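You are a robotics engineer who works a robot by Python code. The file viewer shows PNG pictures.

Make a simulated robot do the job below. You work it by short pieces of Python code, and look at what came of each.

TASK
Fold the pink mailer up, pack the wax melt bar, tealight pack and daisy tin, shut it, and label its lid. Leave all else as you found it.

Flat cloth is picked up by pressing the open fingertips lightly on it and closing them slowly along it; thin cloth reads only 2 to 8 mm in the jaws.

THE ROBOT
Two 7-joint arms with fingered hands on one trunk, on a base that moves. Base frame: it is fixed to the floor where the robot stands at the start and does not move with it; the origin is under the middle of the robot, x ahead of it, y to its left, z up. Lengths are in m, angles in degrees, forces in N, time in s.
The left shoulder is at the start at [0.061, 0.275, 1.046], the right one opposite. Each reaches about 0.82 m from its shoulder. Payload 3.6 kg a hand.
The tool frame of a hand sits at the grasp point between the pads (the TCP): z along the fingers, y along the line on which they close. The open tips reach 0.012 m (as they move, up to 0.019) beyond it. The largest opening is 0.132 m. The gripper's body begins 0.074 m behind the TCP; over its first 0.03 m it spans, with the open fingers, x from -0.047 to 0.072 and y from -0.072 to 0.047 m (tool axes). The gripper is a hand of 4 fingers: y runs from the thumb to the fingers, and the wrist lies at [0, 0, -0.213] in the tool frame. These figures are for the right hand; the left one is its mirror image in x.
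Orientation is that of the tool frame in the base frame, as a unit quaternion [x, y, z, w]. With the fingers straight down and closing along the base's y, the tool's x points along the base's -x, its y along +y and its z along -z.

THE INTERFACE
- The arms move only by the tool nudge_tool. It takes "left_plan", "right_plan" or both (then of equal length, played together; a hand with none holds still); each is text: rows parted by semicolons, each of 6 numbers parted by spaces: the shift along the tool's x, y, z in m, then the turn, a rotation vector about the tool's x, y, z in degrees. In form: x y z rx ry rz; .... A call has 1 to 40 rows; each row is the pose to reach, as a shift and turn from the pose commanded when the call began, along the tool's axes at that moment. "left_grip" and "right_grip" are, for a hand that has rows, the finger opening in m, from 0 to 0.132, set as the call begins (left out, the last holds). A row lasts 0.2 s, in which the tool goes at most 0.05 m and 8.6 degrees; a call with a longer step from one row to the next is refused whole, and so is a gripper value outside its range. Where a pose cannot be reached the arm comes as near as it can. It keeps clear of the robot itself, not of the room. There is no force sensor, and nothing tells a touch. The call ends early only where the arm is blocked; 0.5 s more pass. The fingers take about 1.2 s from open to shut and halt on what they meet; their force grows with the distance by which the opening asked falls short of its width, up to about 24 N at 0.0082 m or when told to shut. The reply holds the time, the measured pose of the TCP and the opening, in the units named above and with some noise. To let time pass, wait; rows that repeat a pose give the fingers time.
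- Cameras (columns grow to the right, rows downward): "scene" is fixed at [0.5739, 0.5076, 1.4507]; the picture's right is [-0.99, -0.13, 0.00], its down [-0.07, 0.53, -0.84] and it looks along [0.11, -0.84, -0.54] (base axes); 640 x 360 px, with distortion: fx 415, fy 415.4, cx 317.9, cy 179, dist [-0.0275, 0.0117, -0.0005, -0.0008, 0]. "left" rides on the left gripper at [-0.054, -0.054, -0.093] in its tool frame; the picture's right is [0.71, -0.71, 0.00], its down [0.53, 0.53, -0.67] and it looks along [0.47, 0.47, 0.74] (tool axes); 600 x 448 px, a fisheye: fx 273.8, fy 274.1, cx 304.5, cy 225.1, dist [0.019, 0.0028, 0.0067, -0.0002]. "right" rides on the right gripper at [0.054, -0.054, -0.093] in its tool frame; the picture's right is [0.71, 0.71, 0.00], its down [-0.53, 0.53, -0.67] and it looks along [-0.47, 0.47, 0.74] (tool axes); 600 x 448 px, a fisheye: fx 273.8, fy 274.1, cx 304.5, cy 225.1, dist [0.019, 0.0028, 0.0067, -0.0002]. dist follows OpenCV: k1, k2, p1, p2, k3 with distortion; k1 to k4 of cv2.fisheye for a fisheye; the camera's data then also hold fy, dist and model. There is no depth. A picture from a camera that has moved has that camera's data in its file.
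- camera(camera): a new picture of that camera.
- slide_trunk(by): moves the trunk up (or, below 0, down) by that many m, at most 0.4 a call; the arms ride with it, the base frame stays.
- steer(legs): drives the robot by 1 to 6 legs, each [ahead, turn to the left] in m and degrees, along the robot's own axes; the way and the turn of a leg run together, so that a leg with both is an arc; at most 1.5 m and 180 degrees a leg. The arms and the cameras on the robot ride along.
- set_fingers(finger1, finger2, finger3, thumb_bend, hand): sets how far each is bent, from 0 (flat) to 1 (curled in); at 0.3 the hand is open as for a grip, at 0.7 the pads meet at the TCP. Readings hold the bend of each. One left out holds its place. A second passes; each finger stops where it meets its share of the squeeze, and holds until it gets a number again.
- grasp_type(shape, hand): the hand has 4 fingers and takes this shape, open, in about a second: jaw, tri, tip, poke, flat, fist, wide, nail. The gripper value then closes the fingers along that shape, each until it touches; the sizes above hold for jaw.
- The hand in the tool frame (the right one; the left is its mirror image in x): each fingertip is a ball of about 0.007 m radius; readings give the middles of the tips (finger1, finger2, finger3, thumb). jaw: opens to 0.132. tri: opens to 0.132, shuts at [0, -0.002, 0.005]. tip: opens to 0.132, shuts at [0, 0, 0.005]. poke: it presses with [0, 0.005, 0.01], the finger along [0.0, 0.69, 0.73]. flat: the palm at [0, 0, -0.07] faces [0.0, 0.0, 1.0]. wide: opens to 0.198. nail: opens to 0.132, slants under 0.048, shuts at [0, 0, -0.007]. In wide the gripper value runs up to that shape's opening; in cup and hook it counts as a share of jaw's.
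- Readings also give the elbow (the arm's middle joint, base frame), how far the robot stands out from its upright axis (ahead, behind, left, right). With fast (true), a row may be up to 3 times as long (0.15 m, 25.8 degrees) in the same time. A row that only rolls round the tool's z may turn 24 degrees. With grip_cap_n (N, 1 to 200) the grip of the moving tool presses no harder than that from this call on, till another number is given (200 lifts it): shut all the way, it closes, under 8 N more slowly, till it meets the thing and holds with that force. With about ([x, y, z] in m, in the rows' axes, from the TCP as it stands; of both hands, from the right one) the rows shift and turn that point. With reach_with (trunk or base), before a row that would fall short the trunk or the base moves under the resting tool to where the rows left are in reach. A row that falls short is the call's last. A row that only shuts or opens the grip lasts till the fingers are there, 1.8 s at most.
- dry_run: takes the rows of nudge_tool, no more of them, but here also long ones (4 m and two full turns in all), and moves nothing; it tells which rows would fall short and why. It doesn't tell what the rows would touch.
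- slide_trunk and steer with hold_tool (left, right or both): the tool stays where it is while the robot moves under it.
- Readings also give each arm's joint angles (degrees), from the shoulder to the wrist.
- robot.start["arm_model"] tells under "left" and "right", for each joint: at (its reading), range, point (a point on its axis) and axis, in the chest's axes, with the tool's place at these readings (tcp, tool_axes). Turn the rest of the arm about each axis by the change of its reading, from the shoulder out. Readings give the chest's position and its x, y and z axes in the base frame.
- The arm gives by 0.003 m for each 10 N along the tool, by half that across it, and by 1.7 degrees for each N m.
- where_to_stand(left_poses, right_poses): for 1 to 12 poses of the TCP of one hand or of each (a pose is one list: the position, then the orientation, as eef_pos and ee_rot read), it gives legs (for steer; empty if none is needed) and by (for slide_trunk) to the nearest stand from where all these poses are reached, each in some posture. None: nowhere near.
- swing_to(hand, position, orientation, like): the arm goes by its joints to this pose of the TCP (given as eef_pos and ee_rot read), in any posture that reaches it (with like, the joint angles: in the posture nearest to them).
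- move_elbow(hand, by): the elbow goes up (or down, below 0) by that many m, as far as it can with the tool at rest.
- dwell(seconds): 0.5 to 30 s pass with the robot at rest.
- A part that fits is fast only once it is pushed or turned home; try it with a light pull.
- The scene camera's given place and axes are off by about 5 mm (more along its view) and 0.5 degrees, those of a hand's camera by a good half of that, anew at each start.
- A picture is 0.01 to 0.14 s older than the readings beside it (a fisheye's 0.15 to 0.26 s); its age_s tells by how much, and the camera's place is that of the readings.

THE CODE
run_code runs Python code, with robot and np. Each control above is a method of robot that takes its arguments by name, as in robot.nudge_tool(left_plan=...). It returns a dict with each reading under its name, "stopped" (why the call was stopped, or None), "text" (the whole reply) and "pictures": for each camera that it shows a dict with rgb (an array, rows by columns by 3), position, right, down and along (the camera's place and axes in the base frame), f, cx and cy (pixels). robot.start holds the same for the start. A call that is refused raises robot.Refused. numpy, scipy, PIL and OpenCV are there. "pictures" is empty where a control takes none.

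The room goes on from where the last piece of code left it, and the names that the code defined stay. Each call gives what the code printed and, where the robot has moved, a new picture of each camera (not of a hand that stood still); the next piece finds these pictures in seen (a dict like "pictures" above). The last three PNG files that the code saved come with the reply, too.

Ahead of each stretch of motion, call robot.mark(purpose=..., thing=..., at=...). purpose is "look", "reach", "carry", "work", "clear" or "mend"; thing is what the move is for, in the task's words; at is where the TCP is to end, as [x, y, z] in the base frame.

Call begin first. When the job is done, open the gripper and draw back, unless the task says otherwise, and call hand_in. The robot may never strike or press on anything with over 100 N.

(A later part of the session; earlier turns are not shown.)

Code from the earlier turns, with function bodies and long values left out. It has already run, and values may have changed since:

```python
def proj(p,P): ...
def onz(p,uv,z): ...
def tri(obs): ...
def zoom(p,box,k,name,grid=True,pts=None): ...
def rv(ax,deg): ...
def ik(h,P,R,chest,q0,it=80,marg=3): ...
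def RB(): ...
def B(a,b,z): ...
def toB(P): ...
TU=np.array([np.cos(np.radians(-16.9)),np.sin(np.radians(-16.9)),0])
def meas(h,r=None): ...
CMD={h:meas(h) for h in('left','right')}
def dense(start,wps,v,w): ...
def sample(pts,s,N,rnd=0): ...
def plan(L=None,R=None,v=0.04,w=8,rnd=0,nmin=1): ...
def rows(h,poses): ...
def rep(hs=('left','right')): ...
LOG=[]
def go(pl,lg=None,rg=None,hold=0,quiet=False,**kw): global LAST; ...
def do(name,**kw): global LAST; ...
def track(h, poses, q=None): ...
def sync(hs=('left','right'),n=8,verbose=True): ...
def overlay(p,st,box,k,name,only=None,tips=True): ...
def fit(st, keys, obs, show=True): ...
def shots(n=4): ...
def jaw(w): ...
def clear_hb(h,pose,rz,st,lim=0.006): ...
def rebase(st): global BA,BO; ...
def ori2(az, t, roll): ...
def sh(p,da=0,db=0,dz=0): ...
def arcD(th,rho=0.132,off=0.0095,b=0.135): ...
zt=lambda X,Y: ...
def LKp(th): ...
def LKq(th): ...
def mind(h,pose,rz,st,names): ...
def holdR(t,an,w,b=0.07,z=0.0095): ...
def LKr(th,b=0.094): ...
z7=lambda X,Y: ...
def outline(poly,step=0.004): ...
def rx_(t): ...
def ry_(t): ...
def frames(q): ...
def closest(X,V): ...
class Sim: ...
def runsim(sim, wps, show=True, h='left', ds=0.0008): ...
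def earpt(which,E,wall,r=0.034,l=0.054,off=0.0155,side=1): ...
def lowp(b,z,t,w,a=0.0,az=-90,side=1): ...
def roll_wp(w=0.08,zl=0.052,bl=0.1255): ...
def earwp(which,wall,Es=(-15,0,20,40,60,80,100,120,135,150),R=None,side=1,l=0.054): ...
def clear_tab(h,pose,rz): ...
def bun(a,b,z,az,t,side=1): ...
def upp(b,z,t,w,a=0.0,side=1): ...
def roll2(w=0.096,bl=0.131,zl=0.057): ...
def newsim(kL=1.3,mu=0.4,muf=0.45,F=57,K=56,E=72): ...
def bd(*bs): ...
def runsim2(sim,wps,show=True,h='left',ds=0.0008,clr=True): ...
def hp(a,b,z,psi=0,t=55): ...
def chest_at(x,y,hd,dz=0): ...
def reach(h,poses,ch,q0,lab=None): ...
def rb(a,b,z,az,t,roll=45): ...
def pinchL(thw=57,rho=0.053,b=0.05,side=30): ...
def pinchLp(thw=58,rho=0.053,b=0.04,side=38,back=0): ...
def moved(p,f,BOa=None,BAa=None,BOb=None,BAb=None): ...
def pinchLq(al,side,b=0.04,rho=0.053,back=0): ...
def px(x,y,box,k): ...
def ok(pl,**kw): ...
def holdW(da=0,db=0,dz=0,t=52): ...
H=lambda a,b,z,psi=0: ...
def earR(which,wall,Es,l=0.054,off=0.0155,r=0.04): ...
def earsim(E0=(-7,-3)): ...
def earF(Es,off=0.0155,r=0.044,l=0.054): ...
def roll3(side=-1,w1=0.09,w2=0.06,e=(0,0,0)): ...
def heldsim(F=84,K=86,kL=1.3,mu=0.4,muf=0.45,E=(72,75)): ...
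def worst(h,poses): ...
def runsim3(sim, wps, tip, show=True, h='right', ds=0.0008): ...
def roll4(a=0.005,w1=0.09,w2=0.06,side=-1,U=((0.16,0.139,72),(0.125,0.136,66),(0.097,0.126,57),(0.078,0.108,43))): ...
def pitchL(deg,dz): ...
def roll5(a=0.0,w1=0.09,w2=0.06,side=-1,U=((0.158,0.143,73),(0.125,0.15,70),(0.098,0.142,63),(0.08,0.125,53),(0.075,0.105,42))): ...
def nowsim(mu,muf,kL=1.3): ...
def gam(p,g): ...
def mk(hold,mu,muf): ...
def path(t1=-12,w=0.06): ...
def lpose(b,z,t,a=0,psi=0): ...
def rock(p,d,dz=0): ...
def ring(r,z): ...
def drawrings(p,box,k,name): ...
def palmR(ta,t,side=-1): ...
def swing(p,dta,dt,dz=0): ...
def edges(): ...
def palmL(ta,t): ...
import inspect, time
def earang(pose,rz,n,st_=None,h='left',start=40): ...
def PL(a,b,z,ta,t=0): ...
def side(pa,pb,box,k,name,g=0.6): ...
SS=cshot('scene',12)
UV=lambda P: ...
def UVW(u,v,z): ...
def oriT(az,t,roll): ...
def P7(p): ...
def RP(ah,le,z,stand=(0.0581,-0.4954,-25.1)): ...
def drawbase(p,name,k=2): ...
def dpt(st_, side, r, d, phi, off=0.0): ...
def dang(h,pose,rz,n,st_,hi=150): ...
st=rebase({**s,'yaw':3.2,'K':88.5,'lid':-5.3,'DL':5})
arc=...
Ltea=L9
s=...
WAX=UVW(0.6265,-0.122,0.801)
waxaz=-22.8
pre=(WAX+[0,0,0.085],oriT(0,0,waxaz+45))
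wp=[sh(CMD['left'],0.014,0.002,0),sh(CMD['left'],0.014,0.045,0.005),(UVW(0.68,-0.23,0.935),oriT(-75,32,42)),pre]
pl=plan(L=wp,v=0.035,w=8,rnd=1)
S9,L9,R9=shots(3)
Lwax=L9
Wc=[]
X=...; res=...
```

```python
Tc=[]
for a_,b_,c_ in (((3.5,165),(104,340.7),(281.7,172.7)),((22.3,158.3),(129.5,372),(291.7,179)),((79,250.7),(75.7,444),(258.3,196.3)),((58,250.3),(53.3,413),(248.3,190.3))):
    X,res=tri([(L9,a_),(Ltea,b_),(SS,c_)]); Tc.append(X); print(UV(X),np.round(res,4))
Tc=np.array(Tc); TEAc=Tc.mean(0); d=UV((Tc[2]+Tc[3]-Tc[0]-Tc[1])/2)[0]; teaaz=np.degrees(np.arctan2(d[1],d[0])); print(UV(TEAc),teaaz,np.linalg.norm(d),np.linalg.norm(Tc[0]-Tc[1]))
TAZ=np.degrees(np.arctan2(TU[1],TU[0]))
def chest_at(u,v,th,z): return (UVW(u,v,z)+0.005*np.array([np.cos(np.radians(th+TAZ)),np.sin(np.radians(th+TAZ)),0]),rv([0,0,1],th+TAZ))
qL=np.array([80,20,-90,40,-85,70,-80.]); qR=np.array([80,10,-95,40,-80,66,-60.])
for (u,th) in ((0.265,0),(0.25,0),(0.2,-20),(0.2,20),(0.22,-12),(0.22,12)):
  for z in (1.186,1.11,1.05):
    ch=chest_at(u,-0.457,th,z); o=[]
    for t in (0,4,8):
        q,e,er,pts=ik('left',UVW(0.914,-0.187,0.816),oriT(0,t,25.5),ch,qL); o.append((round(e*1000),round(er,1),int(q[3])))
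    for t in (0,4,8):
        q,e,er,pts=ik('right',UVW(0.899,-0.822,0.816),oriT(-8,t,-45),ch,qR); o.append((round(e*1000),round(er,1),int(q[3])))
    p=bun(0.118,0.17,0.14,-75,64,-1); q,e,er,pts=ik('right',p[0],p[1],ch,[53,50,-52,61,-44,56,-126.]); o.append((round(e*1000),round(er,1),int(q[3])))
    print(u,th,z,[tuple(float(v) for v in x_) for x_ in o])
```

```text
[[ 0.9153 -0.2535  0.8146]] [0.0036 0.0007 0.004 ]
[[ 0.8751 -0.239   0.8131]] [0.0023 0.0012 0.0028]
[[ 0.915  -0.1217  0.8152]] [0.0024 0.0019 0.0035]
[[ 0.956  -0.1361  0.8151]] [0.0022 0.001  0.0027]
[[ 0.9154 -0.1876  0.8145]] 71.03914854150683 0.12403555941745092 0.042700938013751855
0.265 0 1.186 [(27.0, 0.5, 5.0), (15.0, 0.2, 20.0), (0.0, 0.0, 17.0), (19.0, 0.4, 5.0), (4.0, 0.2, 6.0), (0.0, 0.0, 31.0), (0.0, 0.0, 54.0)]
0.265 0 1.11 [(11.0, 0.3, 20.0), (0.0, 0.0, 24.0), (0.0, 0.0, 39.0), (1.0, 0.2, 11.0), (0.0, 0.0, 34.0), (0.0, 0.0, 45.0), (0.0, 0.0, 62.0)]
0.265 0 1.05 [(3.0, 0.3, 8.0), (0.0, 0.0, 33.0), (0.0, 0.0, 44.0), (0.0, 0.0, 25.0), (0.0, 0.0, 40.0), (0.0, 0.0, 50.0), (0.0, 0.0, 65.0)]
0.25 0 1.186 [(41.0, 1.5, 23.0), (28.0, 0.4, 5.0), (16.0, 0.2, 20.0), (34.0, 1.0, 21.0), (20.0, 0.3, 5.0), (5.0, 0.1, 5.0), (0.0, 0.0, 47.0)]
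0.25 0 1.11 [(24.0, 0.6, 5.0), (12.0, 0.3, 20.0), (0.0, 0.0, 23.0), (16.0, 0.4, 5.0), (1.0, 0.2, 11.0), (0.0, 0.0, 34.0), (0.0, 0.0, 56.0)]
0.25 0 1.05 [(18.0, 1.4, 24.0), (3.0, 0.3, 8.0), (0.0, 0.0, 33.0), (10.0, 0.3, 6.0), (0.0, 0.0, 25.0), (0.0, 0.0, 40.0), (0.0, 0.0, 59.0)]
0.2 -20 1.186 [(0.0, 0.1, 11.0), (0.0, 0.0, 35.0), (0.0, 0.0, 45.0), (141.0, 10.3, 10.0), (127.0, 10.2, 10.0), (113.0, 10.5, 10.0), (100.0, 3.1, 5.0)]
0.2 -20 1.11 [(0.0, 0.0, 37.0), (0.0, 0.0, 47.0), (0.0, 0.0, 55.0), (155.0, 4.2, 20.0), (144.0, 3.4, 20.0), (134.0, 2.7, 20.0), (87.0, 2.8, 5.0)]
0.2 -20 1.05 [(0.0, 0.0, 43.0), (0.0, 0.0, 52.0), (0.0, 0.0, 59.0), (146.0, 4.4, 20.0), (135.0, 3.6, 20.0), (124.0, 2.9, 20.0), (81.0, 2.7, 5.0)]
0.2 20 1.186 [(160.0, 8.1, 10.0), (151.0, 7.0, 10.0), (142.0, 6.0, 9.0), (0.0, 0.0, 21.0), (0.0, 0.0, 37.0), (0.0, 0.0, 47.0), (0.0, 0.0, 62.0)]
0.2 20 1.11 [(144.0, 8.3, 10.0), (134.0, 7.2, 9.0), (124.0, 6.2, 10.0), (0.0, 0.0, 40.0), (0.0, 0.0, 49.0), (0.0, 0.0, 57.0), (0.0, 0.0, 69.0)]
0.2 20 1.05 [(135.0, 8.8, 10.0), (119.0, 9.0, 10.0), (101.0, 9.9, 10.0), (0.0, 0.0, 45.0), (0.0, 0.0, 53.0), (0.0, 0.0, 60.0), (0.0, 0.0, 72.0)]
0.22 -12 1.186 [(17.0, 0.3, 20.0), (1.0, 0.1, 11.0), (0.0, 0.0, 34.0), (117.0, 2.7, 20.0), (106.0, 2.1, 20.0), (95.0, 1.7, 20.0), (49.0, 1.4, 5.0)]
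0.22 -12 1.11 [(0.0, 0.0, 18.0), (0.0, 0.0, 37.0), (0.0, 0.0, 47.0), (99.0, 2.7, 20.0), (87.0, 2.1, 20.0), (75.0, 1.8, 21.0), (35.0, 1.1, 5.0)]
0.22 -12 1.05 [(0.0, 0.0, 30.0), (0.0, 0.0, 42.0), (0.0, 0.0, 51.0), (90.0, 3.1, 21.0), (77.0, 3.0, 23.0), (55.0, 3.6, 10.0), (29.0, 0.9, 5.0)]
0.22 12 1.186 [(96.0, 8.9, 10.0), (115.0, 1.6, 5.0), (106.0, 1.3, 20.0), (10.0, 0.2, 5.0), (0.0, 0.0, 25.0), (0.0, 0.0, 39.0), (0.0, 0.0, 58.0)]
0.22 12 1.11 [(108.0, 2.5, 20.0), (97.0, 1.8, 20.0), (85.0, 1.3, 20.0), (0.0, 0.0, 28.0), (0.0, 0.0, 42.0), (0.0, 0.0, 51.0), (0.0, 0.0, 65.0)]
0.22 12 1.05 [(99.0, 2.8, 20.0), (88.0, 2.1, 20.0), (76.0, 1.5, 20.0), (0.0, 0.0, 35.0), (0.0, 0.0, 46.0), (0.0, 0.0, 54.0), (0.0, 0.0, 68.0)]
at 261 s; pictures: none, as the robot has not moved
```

```python
st.update(K=88,lid=-1.5,DL=52)
WAX=UVW(0.625,-0.121,0.801); waxaz=-22.0
g=(WAX+[0,0,0.0135],oriT(0,0,waxaz+45))
Rx=[(B(0,-0.044,0.06),ori2(0,0,15)),(B(-0.002,-0.055,0.105),ori2(90,6,5)),bun(0.0,0.13,0.125,-80,25,-1),bun(0.02,0.20,0.135,-72,42,-1)]
Rx[2]=(Rx[2][0],ori2(80,22,-20)); Rx[3]=(Rx[3][0],ori2(72,42,-50))
pl=plan(L=[(g[0]+[0,0,0.02],g[1]),g],v=0.016)
assert ok(pl)
r=go(pl)
robot.mark(purpose='reach',thing='wax melt bar',at=[float(v) for v in g[0]])
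r=go({'left':[g]},lg=0.0,grip_cap_n=14)
S9,L9,R9=shots(2)
zoom(L9,(100,60,520,360),2,'a.png')
pl=plan(L=[(g[0]+[0,0,0.03],g[1]),(UVW(0.66,-0.20,0.905),oriT(0,0,30))],R=Rx,v=0.03,w=8,rnd=1)
for i,p in enumerate(pl['right']): print(i,toB(p[0]).round(3),clear_hb('right',p,jaw(0.045),st))
print(ok(pl)); o=track('right',pl['right'])
```

```text
t 262.6 stopped None
left B [-0.0529  0.4     0.0221] err mm [ 0.9 -2.1  8.6] deg 2.0 w 0.0972 jaw bend [0.4, 0.4, 0.4, 0.41] q [  57.   80.  -84.  111. -100.   59. -103.] elbow v 0.070 z 1.181
   tips tool [[-0.057, -0.0002, 0.004], [0.0003, 0.0567, 0.005], [0.0563, 0.0001, 0.0055], [0.0011, -0.057, 0.0041]]
   tips B [[-0.0371, 0.3451, 0.0198], [0.0014, 0.4161, 0.0164], [-0.0687, 0.4538, 0.0149], [-0.108, 0.3849, 0.0187]]
t 263.3 stopped None
left B [-0.0527  0.4001  0.0219] err mm [ 1.2 -2.   8.4] deg 2.0 w 0.0931 jaw bend [0.4, 0.44, 0.44, 0.41] q [  57.   80.  -83.  111. -100.   59. -104.] elbow v 0.070 z 1.181
   tips tool [[-0.057, -0.0002, 0.004], [0.0004, 0.0506, 0.0052], [0.0502, 0.0004, 0.0046], [0.0006, -0.0567, 0.005]]
   tips B [[-0.0365, 0.3454, 0.0196], [-0.0044, 0.4148, 0.0158], [-0.0667, 0.4482, 0.0158], [-0.1072, 0.3843, 0.0179]]
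0 [-0.001 -0.046  0.036] ['SR-f3p 6', 'IR-f3p 5']
1 [-0.001 -0.047  0.064] []
2 [-0.001 -0.054  0.089] []
3 [-0.002 -0.067  0.106] []
4 [-0.001 -0.085  0.115] []
5 [-0.001 -0.105  0.121] []
6 [ 0.    -0.124  0.127] []
7 [ 0.003 -0.142  0.13 ] []
8 [ 0.006 -0.157  0.133] []
9 [ 0.011 -0.173  0.135] []
10 [ 0.015 -0.188  0.137] []
11 [ 0.019 -0.203  0.139] []
True
right end q [  69.   44.  -65.   59.  -59.   65. -129.] max err 0.0 0.0 elbow v min -0.917 end -0.917
at 263 s; pictures: scene, left, a.png
```

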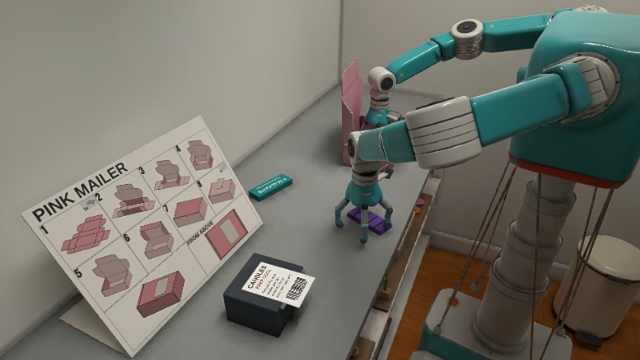

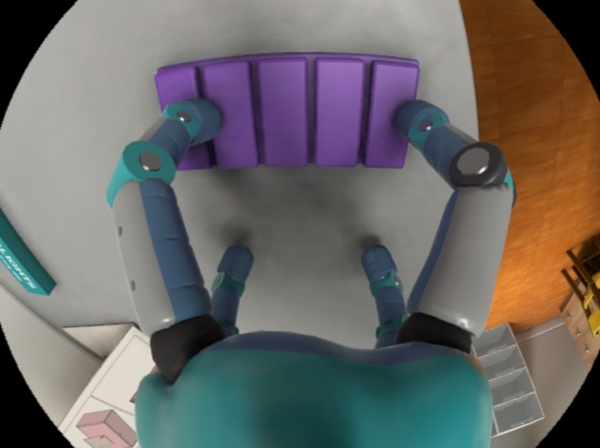

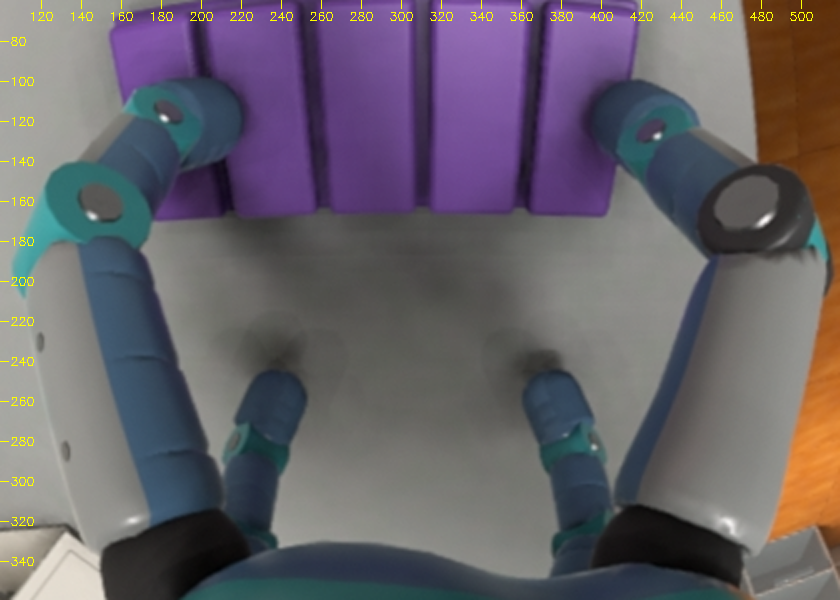

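```python
side(SS,S9,(320,170,410,260),7,'a.png',g=0.8)
C=onz(L9,[(157,73),(418,66),(403,166),(176,168)],0.8138); print(UV(C),UV(C).mean(0))
print(UV(meas('left')[0]),UV(L9['position']),UV(Lwax['position']))
for r_ in LOG[-4:]: print(r_['clock'],r_['stopped'],UV(np.array(r_['left_eef_pos'])),list(r_['pictures']))
print(rows('left',[g]))
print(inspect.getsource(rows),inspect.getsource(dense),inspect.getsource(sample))
```

```text
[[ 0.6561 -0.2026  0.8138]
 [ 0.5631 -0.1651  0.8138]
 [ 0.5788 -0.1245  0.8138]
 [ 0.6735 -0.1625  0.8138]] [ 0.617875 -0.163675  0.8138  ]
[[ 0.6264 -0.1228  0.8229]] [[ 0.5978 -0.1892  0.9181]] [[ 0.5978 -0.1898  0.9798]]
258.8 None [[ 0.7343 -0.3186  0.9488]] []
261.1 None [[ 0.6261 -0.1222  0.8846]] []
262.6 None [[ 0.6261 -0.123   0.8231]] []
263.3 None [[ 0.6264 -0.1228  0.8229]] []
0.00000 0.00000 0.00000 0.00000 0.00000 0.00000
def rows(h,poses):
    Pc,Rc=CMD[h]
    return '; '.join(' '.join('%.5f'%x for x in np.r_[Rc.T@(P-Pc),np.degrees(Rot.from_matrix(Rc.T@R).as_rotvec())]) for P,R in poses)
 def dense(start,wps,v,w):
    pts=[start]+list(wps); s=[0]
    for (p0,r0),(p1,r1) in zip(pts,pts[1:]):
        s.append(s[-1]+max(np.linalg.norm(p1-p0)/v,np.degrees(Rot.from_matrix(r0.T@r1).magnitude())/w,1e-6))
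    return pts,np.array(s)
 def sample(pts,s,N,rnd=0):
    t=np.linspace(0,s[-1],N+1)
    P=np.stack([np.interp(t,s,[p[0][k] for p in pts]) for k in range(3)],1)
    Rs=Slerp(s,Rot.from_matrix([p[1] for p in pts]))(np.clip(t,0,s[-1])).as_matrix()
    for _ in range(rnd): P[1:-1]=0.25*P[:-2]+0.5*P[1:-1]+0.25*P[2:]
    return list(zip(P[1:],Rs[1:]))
at 263 s; pictures: a.png
```

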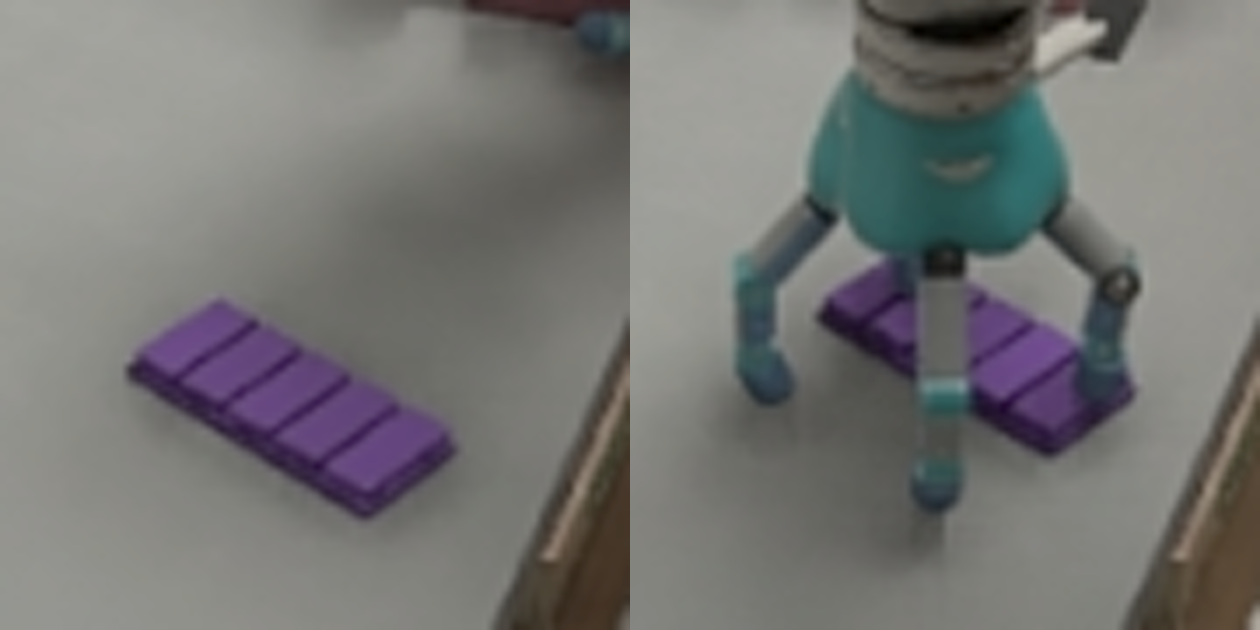

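```python
WAX=UVW(0.618,-0.1637,0.801); waxaz=-22.0
g=(WAX+[0,0,0.0135],oriT(0,0,waxaz+45))
robot.mark(purpose='mend',thing='wax melt bar',at=[float(v) for v in g[0]])
c=CMD['left']
pl=plan(L=[(c[0]+[0,0,0.026],c[1]),(g[0]+[0,0,0.024],g[1])],v=0.014,rnd=0)
assert ok(pl)
r=go(pl,lg=0.10,grip_cap_n=200)
time.sleep(0.4)
S9,L9,R9=shots(2)
def markrect(p,C,az,l,w,z,name,k=2,box=(0,0,600,448)):
    d=np.array([np.cos(np.radians(az)),np.sin(np.radians(az))]); n=np.array([-d[1],d[0]])
    V=[UVW(*(UV(C)[0,:2]+sa*l/2*d+sb*w/2*n),z) for sa,sb in((1,1),(1,-1),(-1,-1),(-1,1))]
    pts=np.concatenate([proj(p,np.linspace(a,b,8)) for a,b in zip(V,V[1:]+V[:1])])
    zoom(p,box,k,name,pts=pts)
markrect(L9,WAX,waxaz,0.102,0.046,0.8138,'a.png')
```

```text
t 264.8 stopped None
left B [-0.064   0.3603  0.036 ] err mm [ 1.3 -0.1 -1.5] deg 0.2 w 0.0994 jaw bend [0.4, 0.4, 0.4, 0.4] q [  60.   76.  -82.  116. -104.   65.  -93.] elbow v 0.054 z 1.177
   tips tool [[-0.057, 0.0002, 0.005], [0.0001, 0.0566, 0.0047], [0.0564, -0.0007, 0.005], [0.0003, -0.0557, 0.0057]]
   tips B [[-0.0472, 0.3058, 0.0312], [-0.0098, 0.3769, 0.0315], [-0.081, 0.4141, 0.0308], [-0.1173, 0.3444, 0.0302]]
at 265 s; pictures: scene, left, a.png
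```

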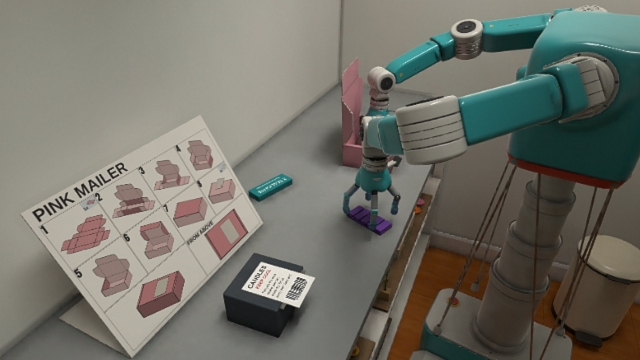

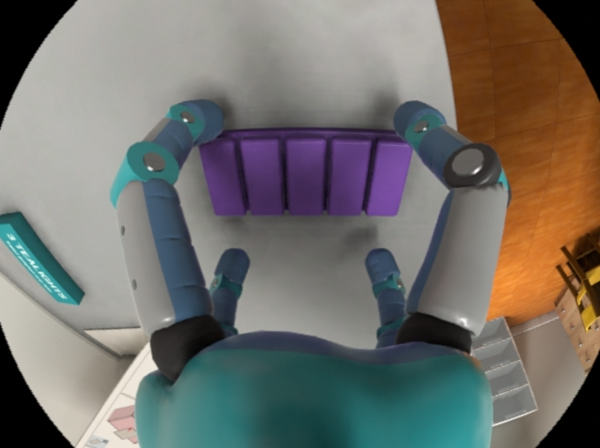

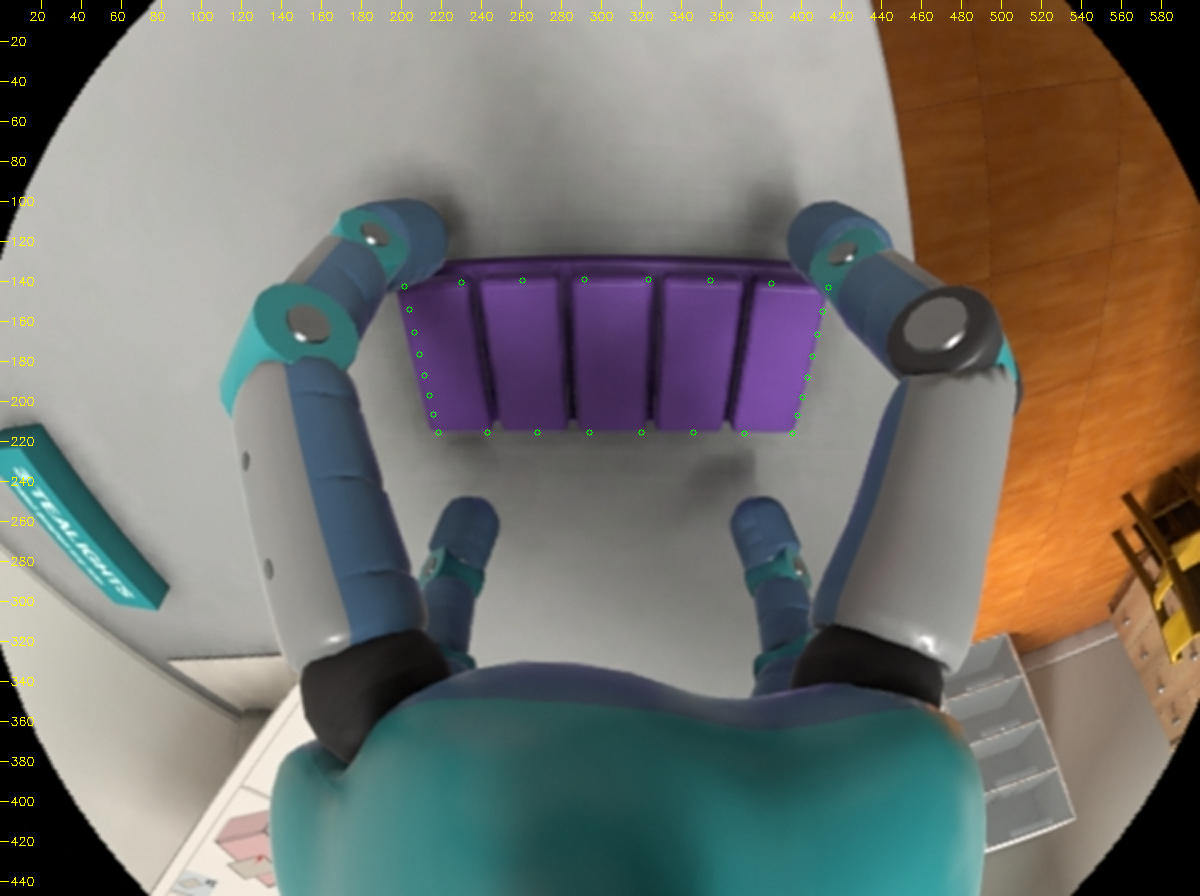

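```python
g=(WAX+[0,0,0.015]+0.001*TU,oriT(0,0,waxaz+45))
robot.mark(purpose='reach',thing='wax melt bar',at=[float(v) for v in g[0]])
pl=plan(L=[g],v=0.012); assert ok(pl)
r=go(pl)
if meas('left')[0][2]-g[0][2]<0.003:
    r=go({'left':[g]},lg=0.0,grip_cap_n=14)
S9,L9,R9=shots(2)
markrect(L9,WAX,waxaz,0.102,0.046,0.8138,'a.png')
```

```text
t 265.6 stopped None
left B [-0.0639  0.3598  0.013 ] err mm [ 0.4 -0.5 -2. ] deg 0.3 w 0.0994 jaw bend [0.4, 0.4, 0.4, 0.4] q [  59.   74.  -85.  114. -106.   62.  -93.] elbow v 0.053 z 1.170
   tips tool [[-0.057, 0.0002, 0.005], [0.0001, 0.0566, 0.0047], [0.0564, -0.0007, 0.005], [0.0003, -0.0557, 0.0057]]
   tips B [[-0.0471, 0.3053, 0.0082], [-0.0098, 0.3764, 0.0084], [-0.081, 0.4136, 0.0078], [-0.1173, 0.3439, 0.0072]]
t 267.7 stopped None
left B [-0.0633  0.36    0.0138] err mm [ 1.  -0.2 -1.2] deg 0.2 w 0.0669 jaw bend [0.5, 0.49, 0.5, 0.5] q [  59.   74.  -85.  114. -106.   62.  -93.] elbow v 0.053 z 1.170
   tips tool [[-0.0388, -0.0001, 0.0052], [0.0003, 0.0412, 0.0051], [0.0398, 0.0006, 0.0051], [0.0, -0.0415, 0.0057]]
   tips B [[-0.0521, 0.3229, 0.0087], [-0.024, 0.3723, 0.0088], [-0.0743, 0.3983, 0.0086], [-0.103, 0.3479, 0.008]]
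at 268 s; pictures: scene, left, a.png
```

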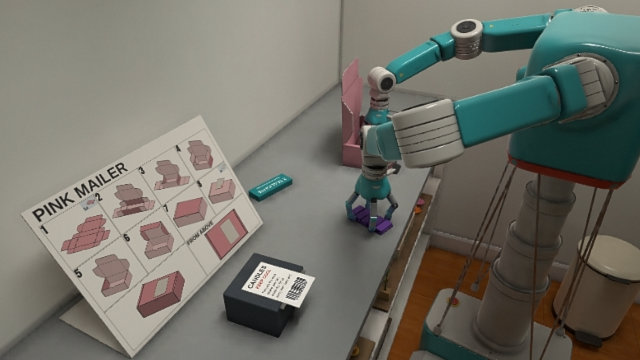

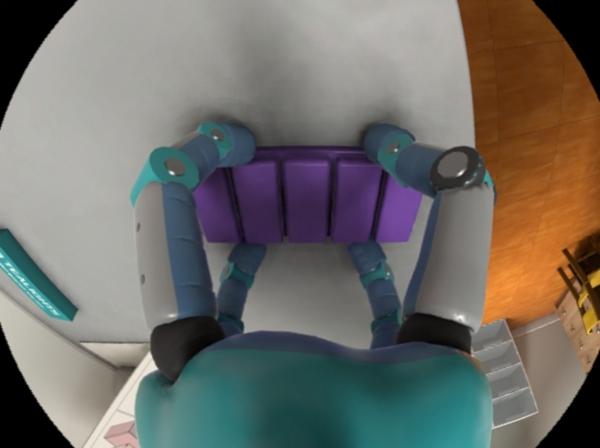

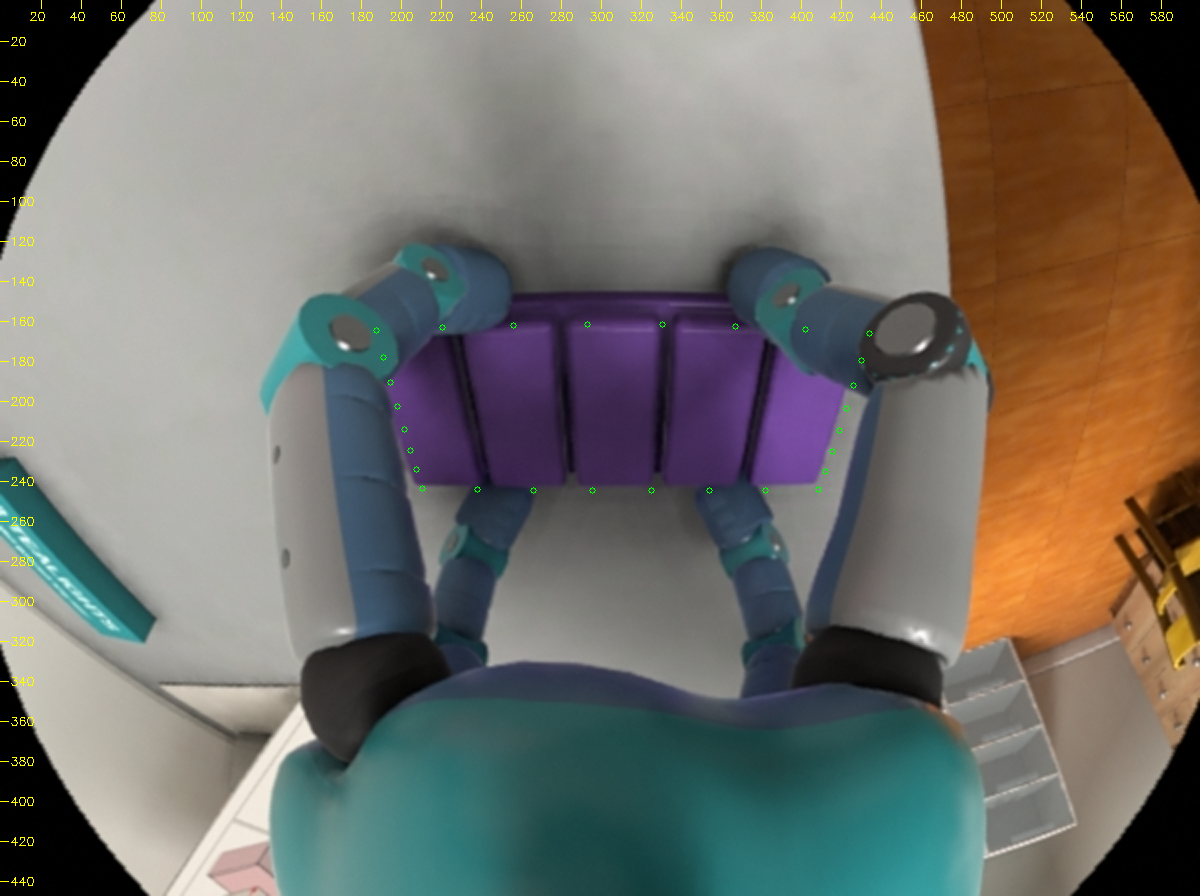

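```python
Lc=(UVW(0.665,-0.26,0.905),oriT(0,0,35))
Rx=[(B(0,-0.042,0.06),ori2(0,0,17)),(B(-0.002,-0.055,0.105),ori2(90,6,5)),(bun(0.0,0.13,0.125,-80,25,-1)[0],ori2(80,22,-20)),(bun(0.03,0.21,0.135,-72,42,-1)[0],ori2(65,42,-55))]
pl=plan(L=[(g[0]+[0,0,0.04],g[1]),Lc],R=Rx,v=0.03,w=8,rnd=1)
assert ok(pl)
for h in('left','right'):
    q=track(h,pl[h])[-1][0]
    for f in np.linspace(0,1,11):
        ch=chest_at(0.1996+0.062*f,-0.457-0.004*f,-8.2*(1-f),1.186); q,e,er,pts=ik(h,*pl[h][-1],ch,q,it=20,marg=1)
    print(h,'after steer',q.round(),UV(pts[3]))
    for f in np.linspace(0,1,11):
        ch=chest_at(0.2616,-0.461,0,1.186-0.13*f); q,e,er,pts=ik(h,*pl[h][-1],ch,q,it=20,marg=1)
    print(h,'after trunk',q.round(),UV(pts[3]))
robot.mark(purpose='carry',thing='wax melt bar',at=[float(v) for v in B(0.004,0.058,0.017)])
r=go(pl)
```

```text
left end q [ 74.  63. -82. 109. -94.  75. -76.] max err 0.0 0.0 elbow v min -0.011 end -0.011
left after steer [ 78.  56. -87. 114. -95.  73. -71.] [[ 0.5623 -0.0038  1.2049]]
left after trunk [ 95.  62. -84. 116. -77.  80. -74.] [[5.4520e-01 2.0000e-04 1.1594e+00]]
right end q [  68.   46.  -66.   61.  -61.   60. -124.] max err 0.0 0.0 elbow v min -0.926 end -0.926
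right after steer [  52.   69.  -60.   94.  -67.   49. -111.] [[ 0.4771 -0.9969  1.15  ]]
right after trunk [  62.   75.  -53.   97.  -62.   61. -101.] [[ 0.4758 -1.002   1.0739]]
t 271.5 stopped None
left B [-0.0301  0.2615  0.1009] err mm [-1.4  1.9 -3.1] deg 0.4 w 0.0649 jaw bend [0.51, 0.5, 0.51, 0.5] q [ 72.  63. -79. 109. -95.  77. -76.] elbow v -0.007 z 1.188
   tips tool [[-0.0388, -0.0001, 0.0052], [-0.0001, 0.0397, 0.0043], [0.0393, -0.0003, 0.0051], [-0.0001, -0.0392, 0.0049]]
   tips B [[-0.0115, 0.2275, 0.0956], [0.0047, 0.2806, 0.0964], [-0.0494, 0.2958, 0.0959], [-0.0644, 0.2425, 0.0962]]
right B [ 0.0289 -0.212   0.1384] err mm [-0.   1.2 -0.3] deg 0.2 w 0.0464 jaw bend [0.57, 0.56, 0.56, 0.56] q [  73.   48.  -77.   62.  -51.   55. -127.] elbow v -0.927 z 1.161
   tips tool [[0.0284, -0.0002, 0.0056], [0.0007, 0.029, 0.0048], [-0.03, -0.0001, 0.0041], [-0.0001, -0.0293, 0.0052]]
   tips B [[0.051, -0.1979, 0.1507], [0.049, -0.2293, 0.1256], [0.0083, -0.2207, 0.118], [0.0119, -0.1883, 0.1442]]
at 271 s; pictures: scene, right, left
```

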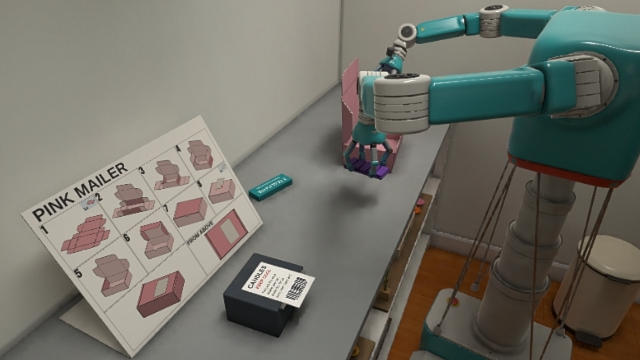

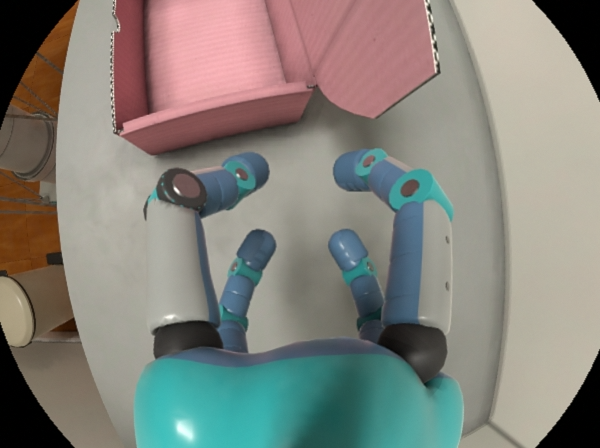

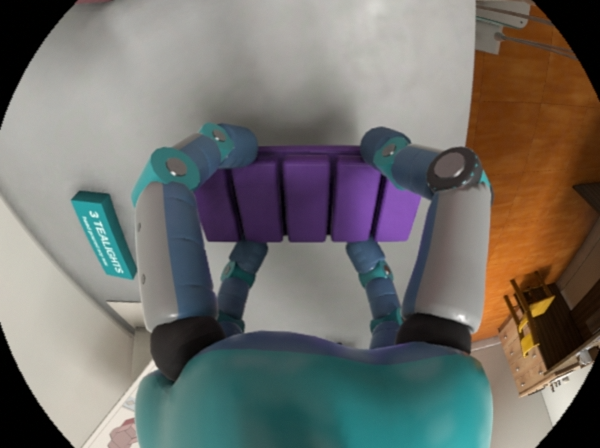

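```python
robot.mark(purpose='carry',thing='wax melt bar (step closer for the far items)',at=[float(v) for v in Lc[0]])
r=do('steer',legs=[[0.060,8.2]],hold_tool='both')
print(r['stopped'],r['robot x, y, heading'],UV(np.r_[r['robot x, y, heading'][:2],0]),r['robot x, y, heading'][2]-TAZ)
rep(('left','right'))
if not r['stopped']:
    r=do('slide_trunk',by=-0.125,hold_tool='both'); print(r['stopped'],r['chest position'])
    rep(('left','right'))
for h in('left','right'): CMD[h]=meas(h)
sync()
```

```text
None [0.116, -0.5221, -16.9] [[ 0.2628 -0.4658  0.    ]] 0.0
t 273.9 stopped None
left B [-0.0272  0.2579  0.0994] err mm [ 1.6 -1.7 -4.6] deg 0.5 w 0.0648 jaw bend [0.51, 0.5, 0.51, 0.5] q [ 73.  57. -79. 114. -97.  78. -73.] elbow v -0.000 z 1.178
   tips tool [[-0.0388, -0.0001, 0.0052], [-0.0001, 0.0397, 0.0043], [0.0393, -0.0003, 0.0051], [-0.0001, -0.0392, 0.0049]]
   tips B [[-0.0087, 0.2238, 0.094], [0.0077, 0.2769, 0.0948], [-0.0463, 0.2922, 0.0945], [-0.0616, 0.239, 0.0947]]
right B [ 0.0288 -0.2153  0.1368] err mm [-0.2 -2.1 -1.9] deg 0.1 w 0.0464 jaw bend [0.57, 0.56, 0.56, 0.56] q [  68.   73.  -81.   96.  -54.   40. -116.] elbow v -1.001 z 1.195
   tips tool [[0.0284, -0.0002, 0.0056], [0.0007, 0.029, 0.0048], [-0.03, -0.0001, 0.0041], [-0.0001, -0.0293, 0.0052]]
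   tips B [[0.0508, -0.2012, 0.1491], [0.0488, -0.2326, 0.124], [0.0081, -0.2239, 0.1164], [0.0118, -0.1916, 0.1426]]
None [0.1283, -0.5297, 1.0532]
t 276.5 stopped None
left B [-0.0274  0.2578  0.0998] err mm [ 1.4 -1.9 -4.2] deg 0.5 w 0.0648 jaw bend [0.51, 0.5, 0.51, 0.5] q [ 88.  64. -70. 118. -81.  89. -72.] elbow v 0.008 z 1.115
   tips tool [[-0.0388, -0.0001, 0.0052], [-0.0001, 0.0397, 0.0043], [0.0393, -0.0003, 0.0051], [-0.0001, -0.0392, 0.0049]]
   tips B [[-0.0089, 0.2237, 0.0945], [0.0075, 0.2767, 0.0952], [-0.0465, 0.2921, 0.0948], [-0.0617, 0.2389, 0.0952]]
right B [ 0.0278 -0.2137  0.1381] err mm [-1.1 -0.5 -0.6] deg 0.3 w 0.0464 jaw bend [0.57, 0.56, 0.56, 0.56] q [  84.   82.  -77.  102.  -51.   50. -106.] elbow v -1.010 z 1.125
   tips tool [[0.0284, -0.0002, 0.0056], [0.0007, 0.029, 0.0048], [-0.03, -0.0001, 0.0041], [-0.0001, -0.0293, 0.0052]]
   tips B [[0.0499, -0.1996, 0.1505], [0.0479, -0.231, 0.1254], [0.0072, -0.2223, 0.1176], [0.0109, -0.1899, 0.1438]]
left sync mm [0.1 0.2 0.9] deg [-0.07 -0.12 -0.  ] rms 0.00026 tip corr 0.0006
right sync mm [ 1.2 -1.3 -1.8] deg [-0.05 -0.16 -0.04] rms 0.00026 tip corr 0.0009
at 277 s; pictures: scene
```

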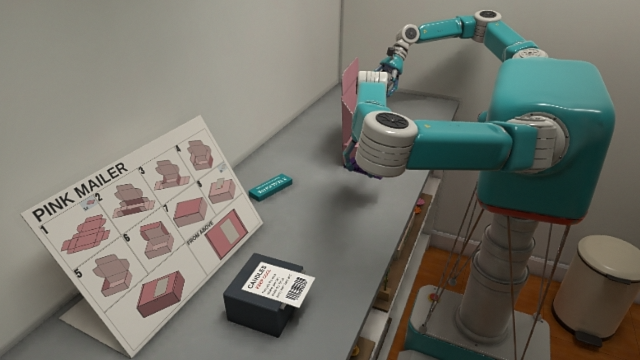

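```python
S9,L9,R9=shots(3)
overlay(R9,st,(60,0,480,200),3,'a.png')
overlay(S9,st,(310,40,450,200),6,'b.png')
P1=(B(-0.048,0.17,0.104),ori2(0,0,38)); P2=(B(-0.03,0.09,0.104),ori2(0,0,45)); P3=(B(0.003,0.058,0.092),ori2(0,0,45)); P4=(B(0.003,0.058,0.017),ori2(0,0,45))
pl=plan(L=[P1,P2,P3,P4],v=0.025,rnd=1)
for i,p in enumerate(pl['left']): print(i,toB(p[0]).round(3),clear_hb('left',p,jaw(0.066),st,0.012))
print(ok(pl)); o=track('left',pl['left'])
```

```text
0 [-0.033  0.234  0.102] []
1 [-0.039  0.21   0.103] []
2 [-0.043  0.186  0.103] []
3 [-0.044  0.162  0.104] []
4 [-0.041  0.138  0.104] []
5 [-0.035  0.114  0.104] []
6 [-0.027  0.092  0.102] []
7 [-0.013  0.074  0.098] ['SL-f2d 12', 'SL-f3d 12']
8 [-0.001  0.062  0.086] []
9 [0.003 0.058 0.066] ['FL-f3m 12', 'KL-f2m 12', 'SL-f2m 8', 'SL-f3m 8', 'IL-f2m 7', 'IL-f3m 7']
10 [0.003 0.058 0.042] ['FL-f3m 8', 'KL-f2m 8', 'OL-f2p 11', 'OL-f3p 11', 'SL-f2m 4', 'SL-f3m 4', 'IL-f2m 4', 'IL-f3m 4']
11 [0.003 0.058 0.017] ['base-f1d 3', 'base-f2d 3', 'base-f3d 3', 'base-thd 3', 'FL-f3p 6', 'KL-f2p 6', 'OL-f2p 10', 'OL-f3p 10', 'SL-f2p 7', 'SL-f3p 7', 'IL-f2p 2', 'IL-f3p 2', 'table-f1d 5']
True
left end q [100.  26. -91.  86. -80.  74. -51.] max err 0.0 0.0 elbow v min -0.192 end -0.192
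at 277 s; pictures: scene, a.png, b.png
```

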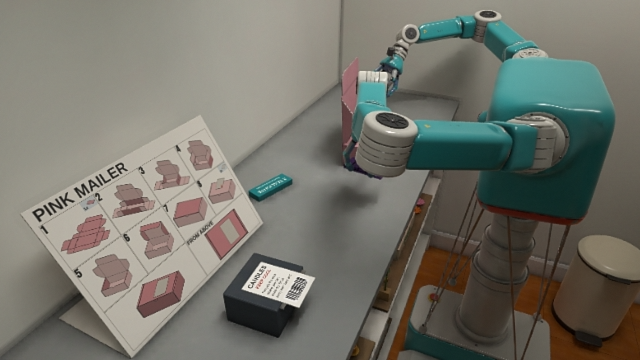

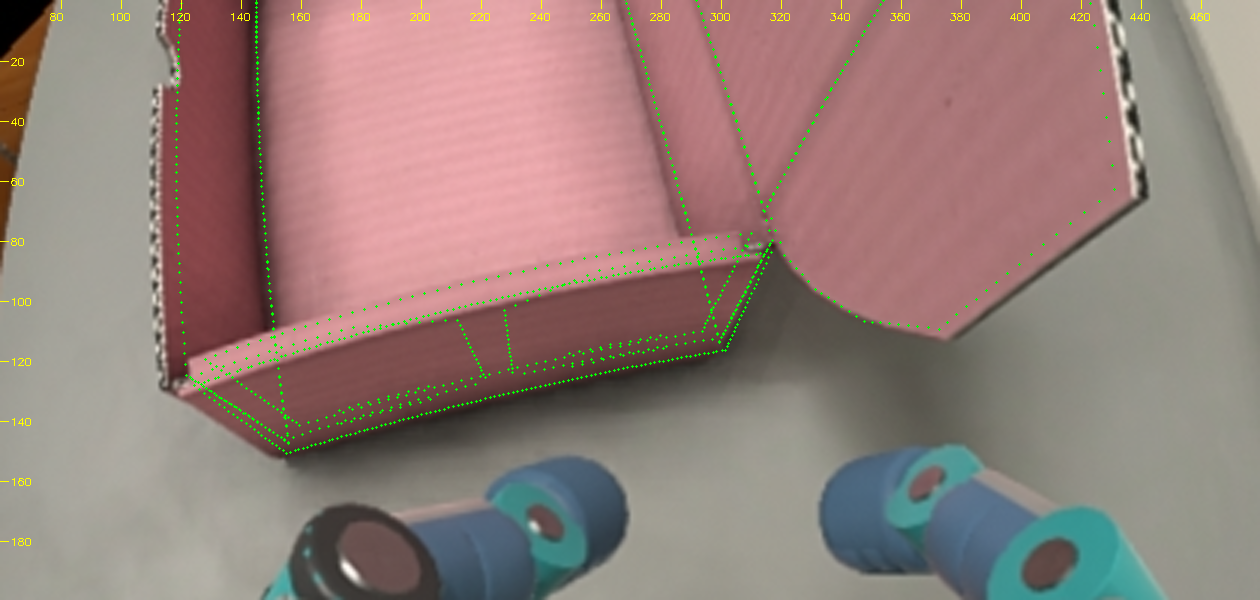

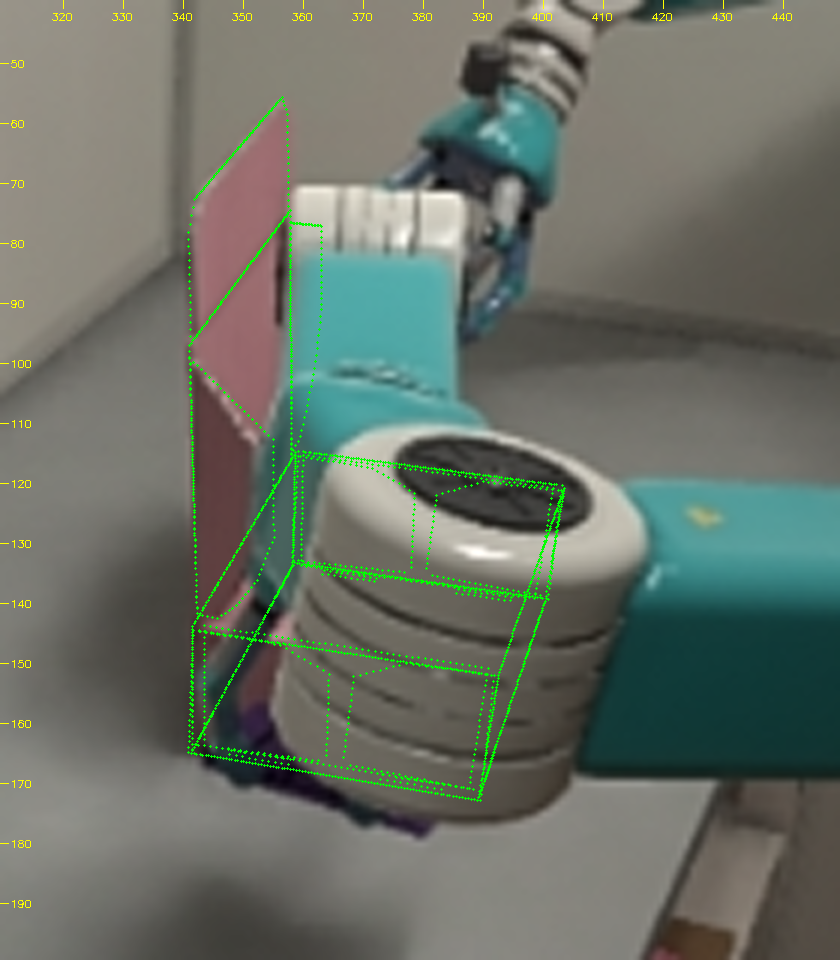

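```python
st.update(DL=46,DR=2,F=86)
P3=(B(0.003,0.056,0.092),ori2(0,0,45)); P4=(B(0.003,0.056,0.018),ori2(0,0,45))
Rd=[bun(0.085,0.205,0.14,-75,56,-1),bun(0.114,0.185,0.14,-80,62,-1)]
pl=plan(L=[P1,P2,P3,(B(0.003,0.056,0.04),P4[1]),(B(0.003,0.056,0.028),P4[1]),P4],R=Rd,v=0.025,rnd=1)
pl['left']+= [P4]; pl['right']+=[pl['right'][-1]]
pl['left'][-2]=(B(0.003,0.056,0.023),P4[1])
for i,p in enumerate(pl['right']): print(i,toB(p[0]).round(3),clear_hb('right',p,jaw(0.045 if i<4 else 0),st,0.012),toB(pl['left'][i][0]).round(3))
assert ok(pl); o=track('right',pl['right'])
robot.mark(purpose='carry',thing='wax melt bar',at=[float(v) for v in P4[0]])
r=go(pl,rg=0.0)
S9,L9,R9=shots(2)
overlay(L9,st,(0,0,600,448),2,'a.png')
overlay(R9,st,(0,0,600,448),2,'b.png')
```

```text
0 [ 0.036 -0.214  0.137] [] [-0.033  0.234  0.102]
1 [ 0.044 -0.213  0.138] [] [-0.039  0.21   0.103]
2 [ 0.051 -0.213  0.139] [] [-0.043  0.186  0.103]
3 [ 0.059 -0.212  0.14 ] [] [-0.044  0.162  0.104]
4 [ 0.066 -0.211  0.141] [] [-0.041  0.138  0.104]
5 [ 0.073 -0.21   0.142] [] [-0.035  0.114  0.104]
6 [ 0.081 -0.209  0.142] [] [-0.027  0.092  0.102]
7 [ 0.088 -0.206  0.143] [] [-0.014  0.073  0.098]
8 [ 0.094 -0.202  0.143] [] [-0.001  0.06   0.087]
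9 [ 0.1   -0.198  0.143] [] [0.003 0.056 0.067]
10 [ 0.107 -0.194  0.142] [] [0.003 0.056 0.043]
11 [ 0.113 -0.189  0.142] [] [0.003 0.056 0.023]
12 [ 0.113 -0.189  0.142] [] [0.003 0.056 0.018]
right end q [  72.   58.  -58.   63.  -37.   71. -123.] max err 0.0 0.0 elbow v min -1.006 end -0.943
t 280.4 stopped None
left B [0.001  0.0552 0.0173] err mm [-2.  -0.8 -0.7] deg 0.3 w 0.0648 jaw bend [0.51, 0.5, 0.51, 0.5] q [ 91.  25. -78.  85. -90.  84. -50.] elbow v -0.187 z 1.063
   tips tool [[-0.0388, -0.0001, 0.0052], [-0.0001, 0.0397, 0.0043], [0.038, -0.0004, 0.0044], [-0.0001, -0.0392, 0.0049]]
   tips B [[0.0283, 0.0276, 0.012], [0.0293, 0.0831, 0.0129], [-0.026, 0.0819, 0.013], [-0.0268, 0.0275, 0.0125]]
right B [ 0.1131 -0.1893  0.1431] err mm [-0.2  0.   0.8] deg 0.2 w 0.0 jaw bend [0.7, 0.71, 0.7, 0.7] q [  76.   60.  -67.   64.  -30.   68. -126.] elbow v -0.946 z 1.060
   tips tool [[0.0061, -0.0006, 0.0061], [-0.0001, 0.0051, 0.0042], [-0.0062, 0.0001, 0.0062], [-0.0007, -0.0039, 0.0063]]
   tips B [[0.1182, -0.1825, 0.1444], [0.1169, -0.188, 0.1379], [0.1094, -0.1852, 0.1363], [0.111, -0.1822, 0.1421]]
at 280 s; pictures: scene, right, left, a.png, b.png
```

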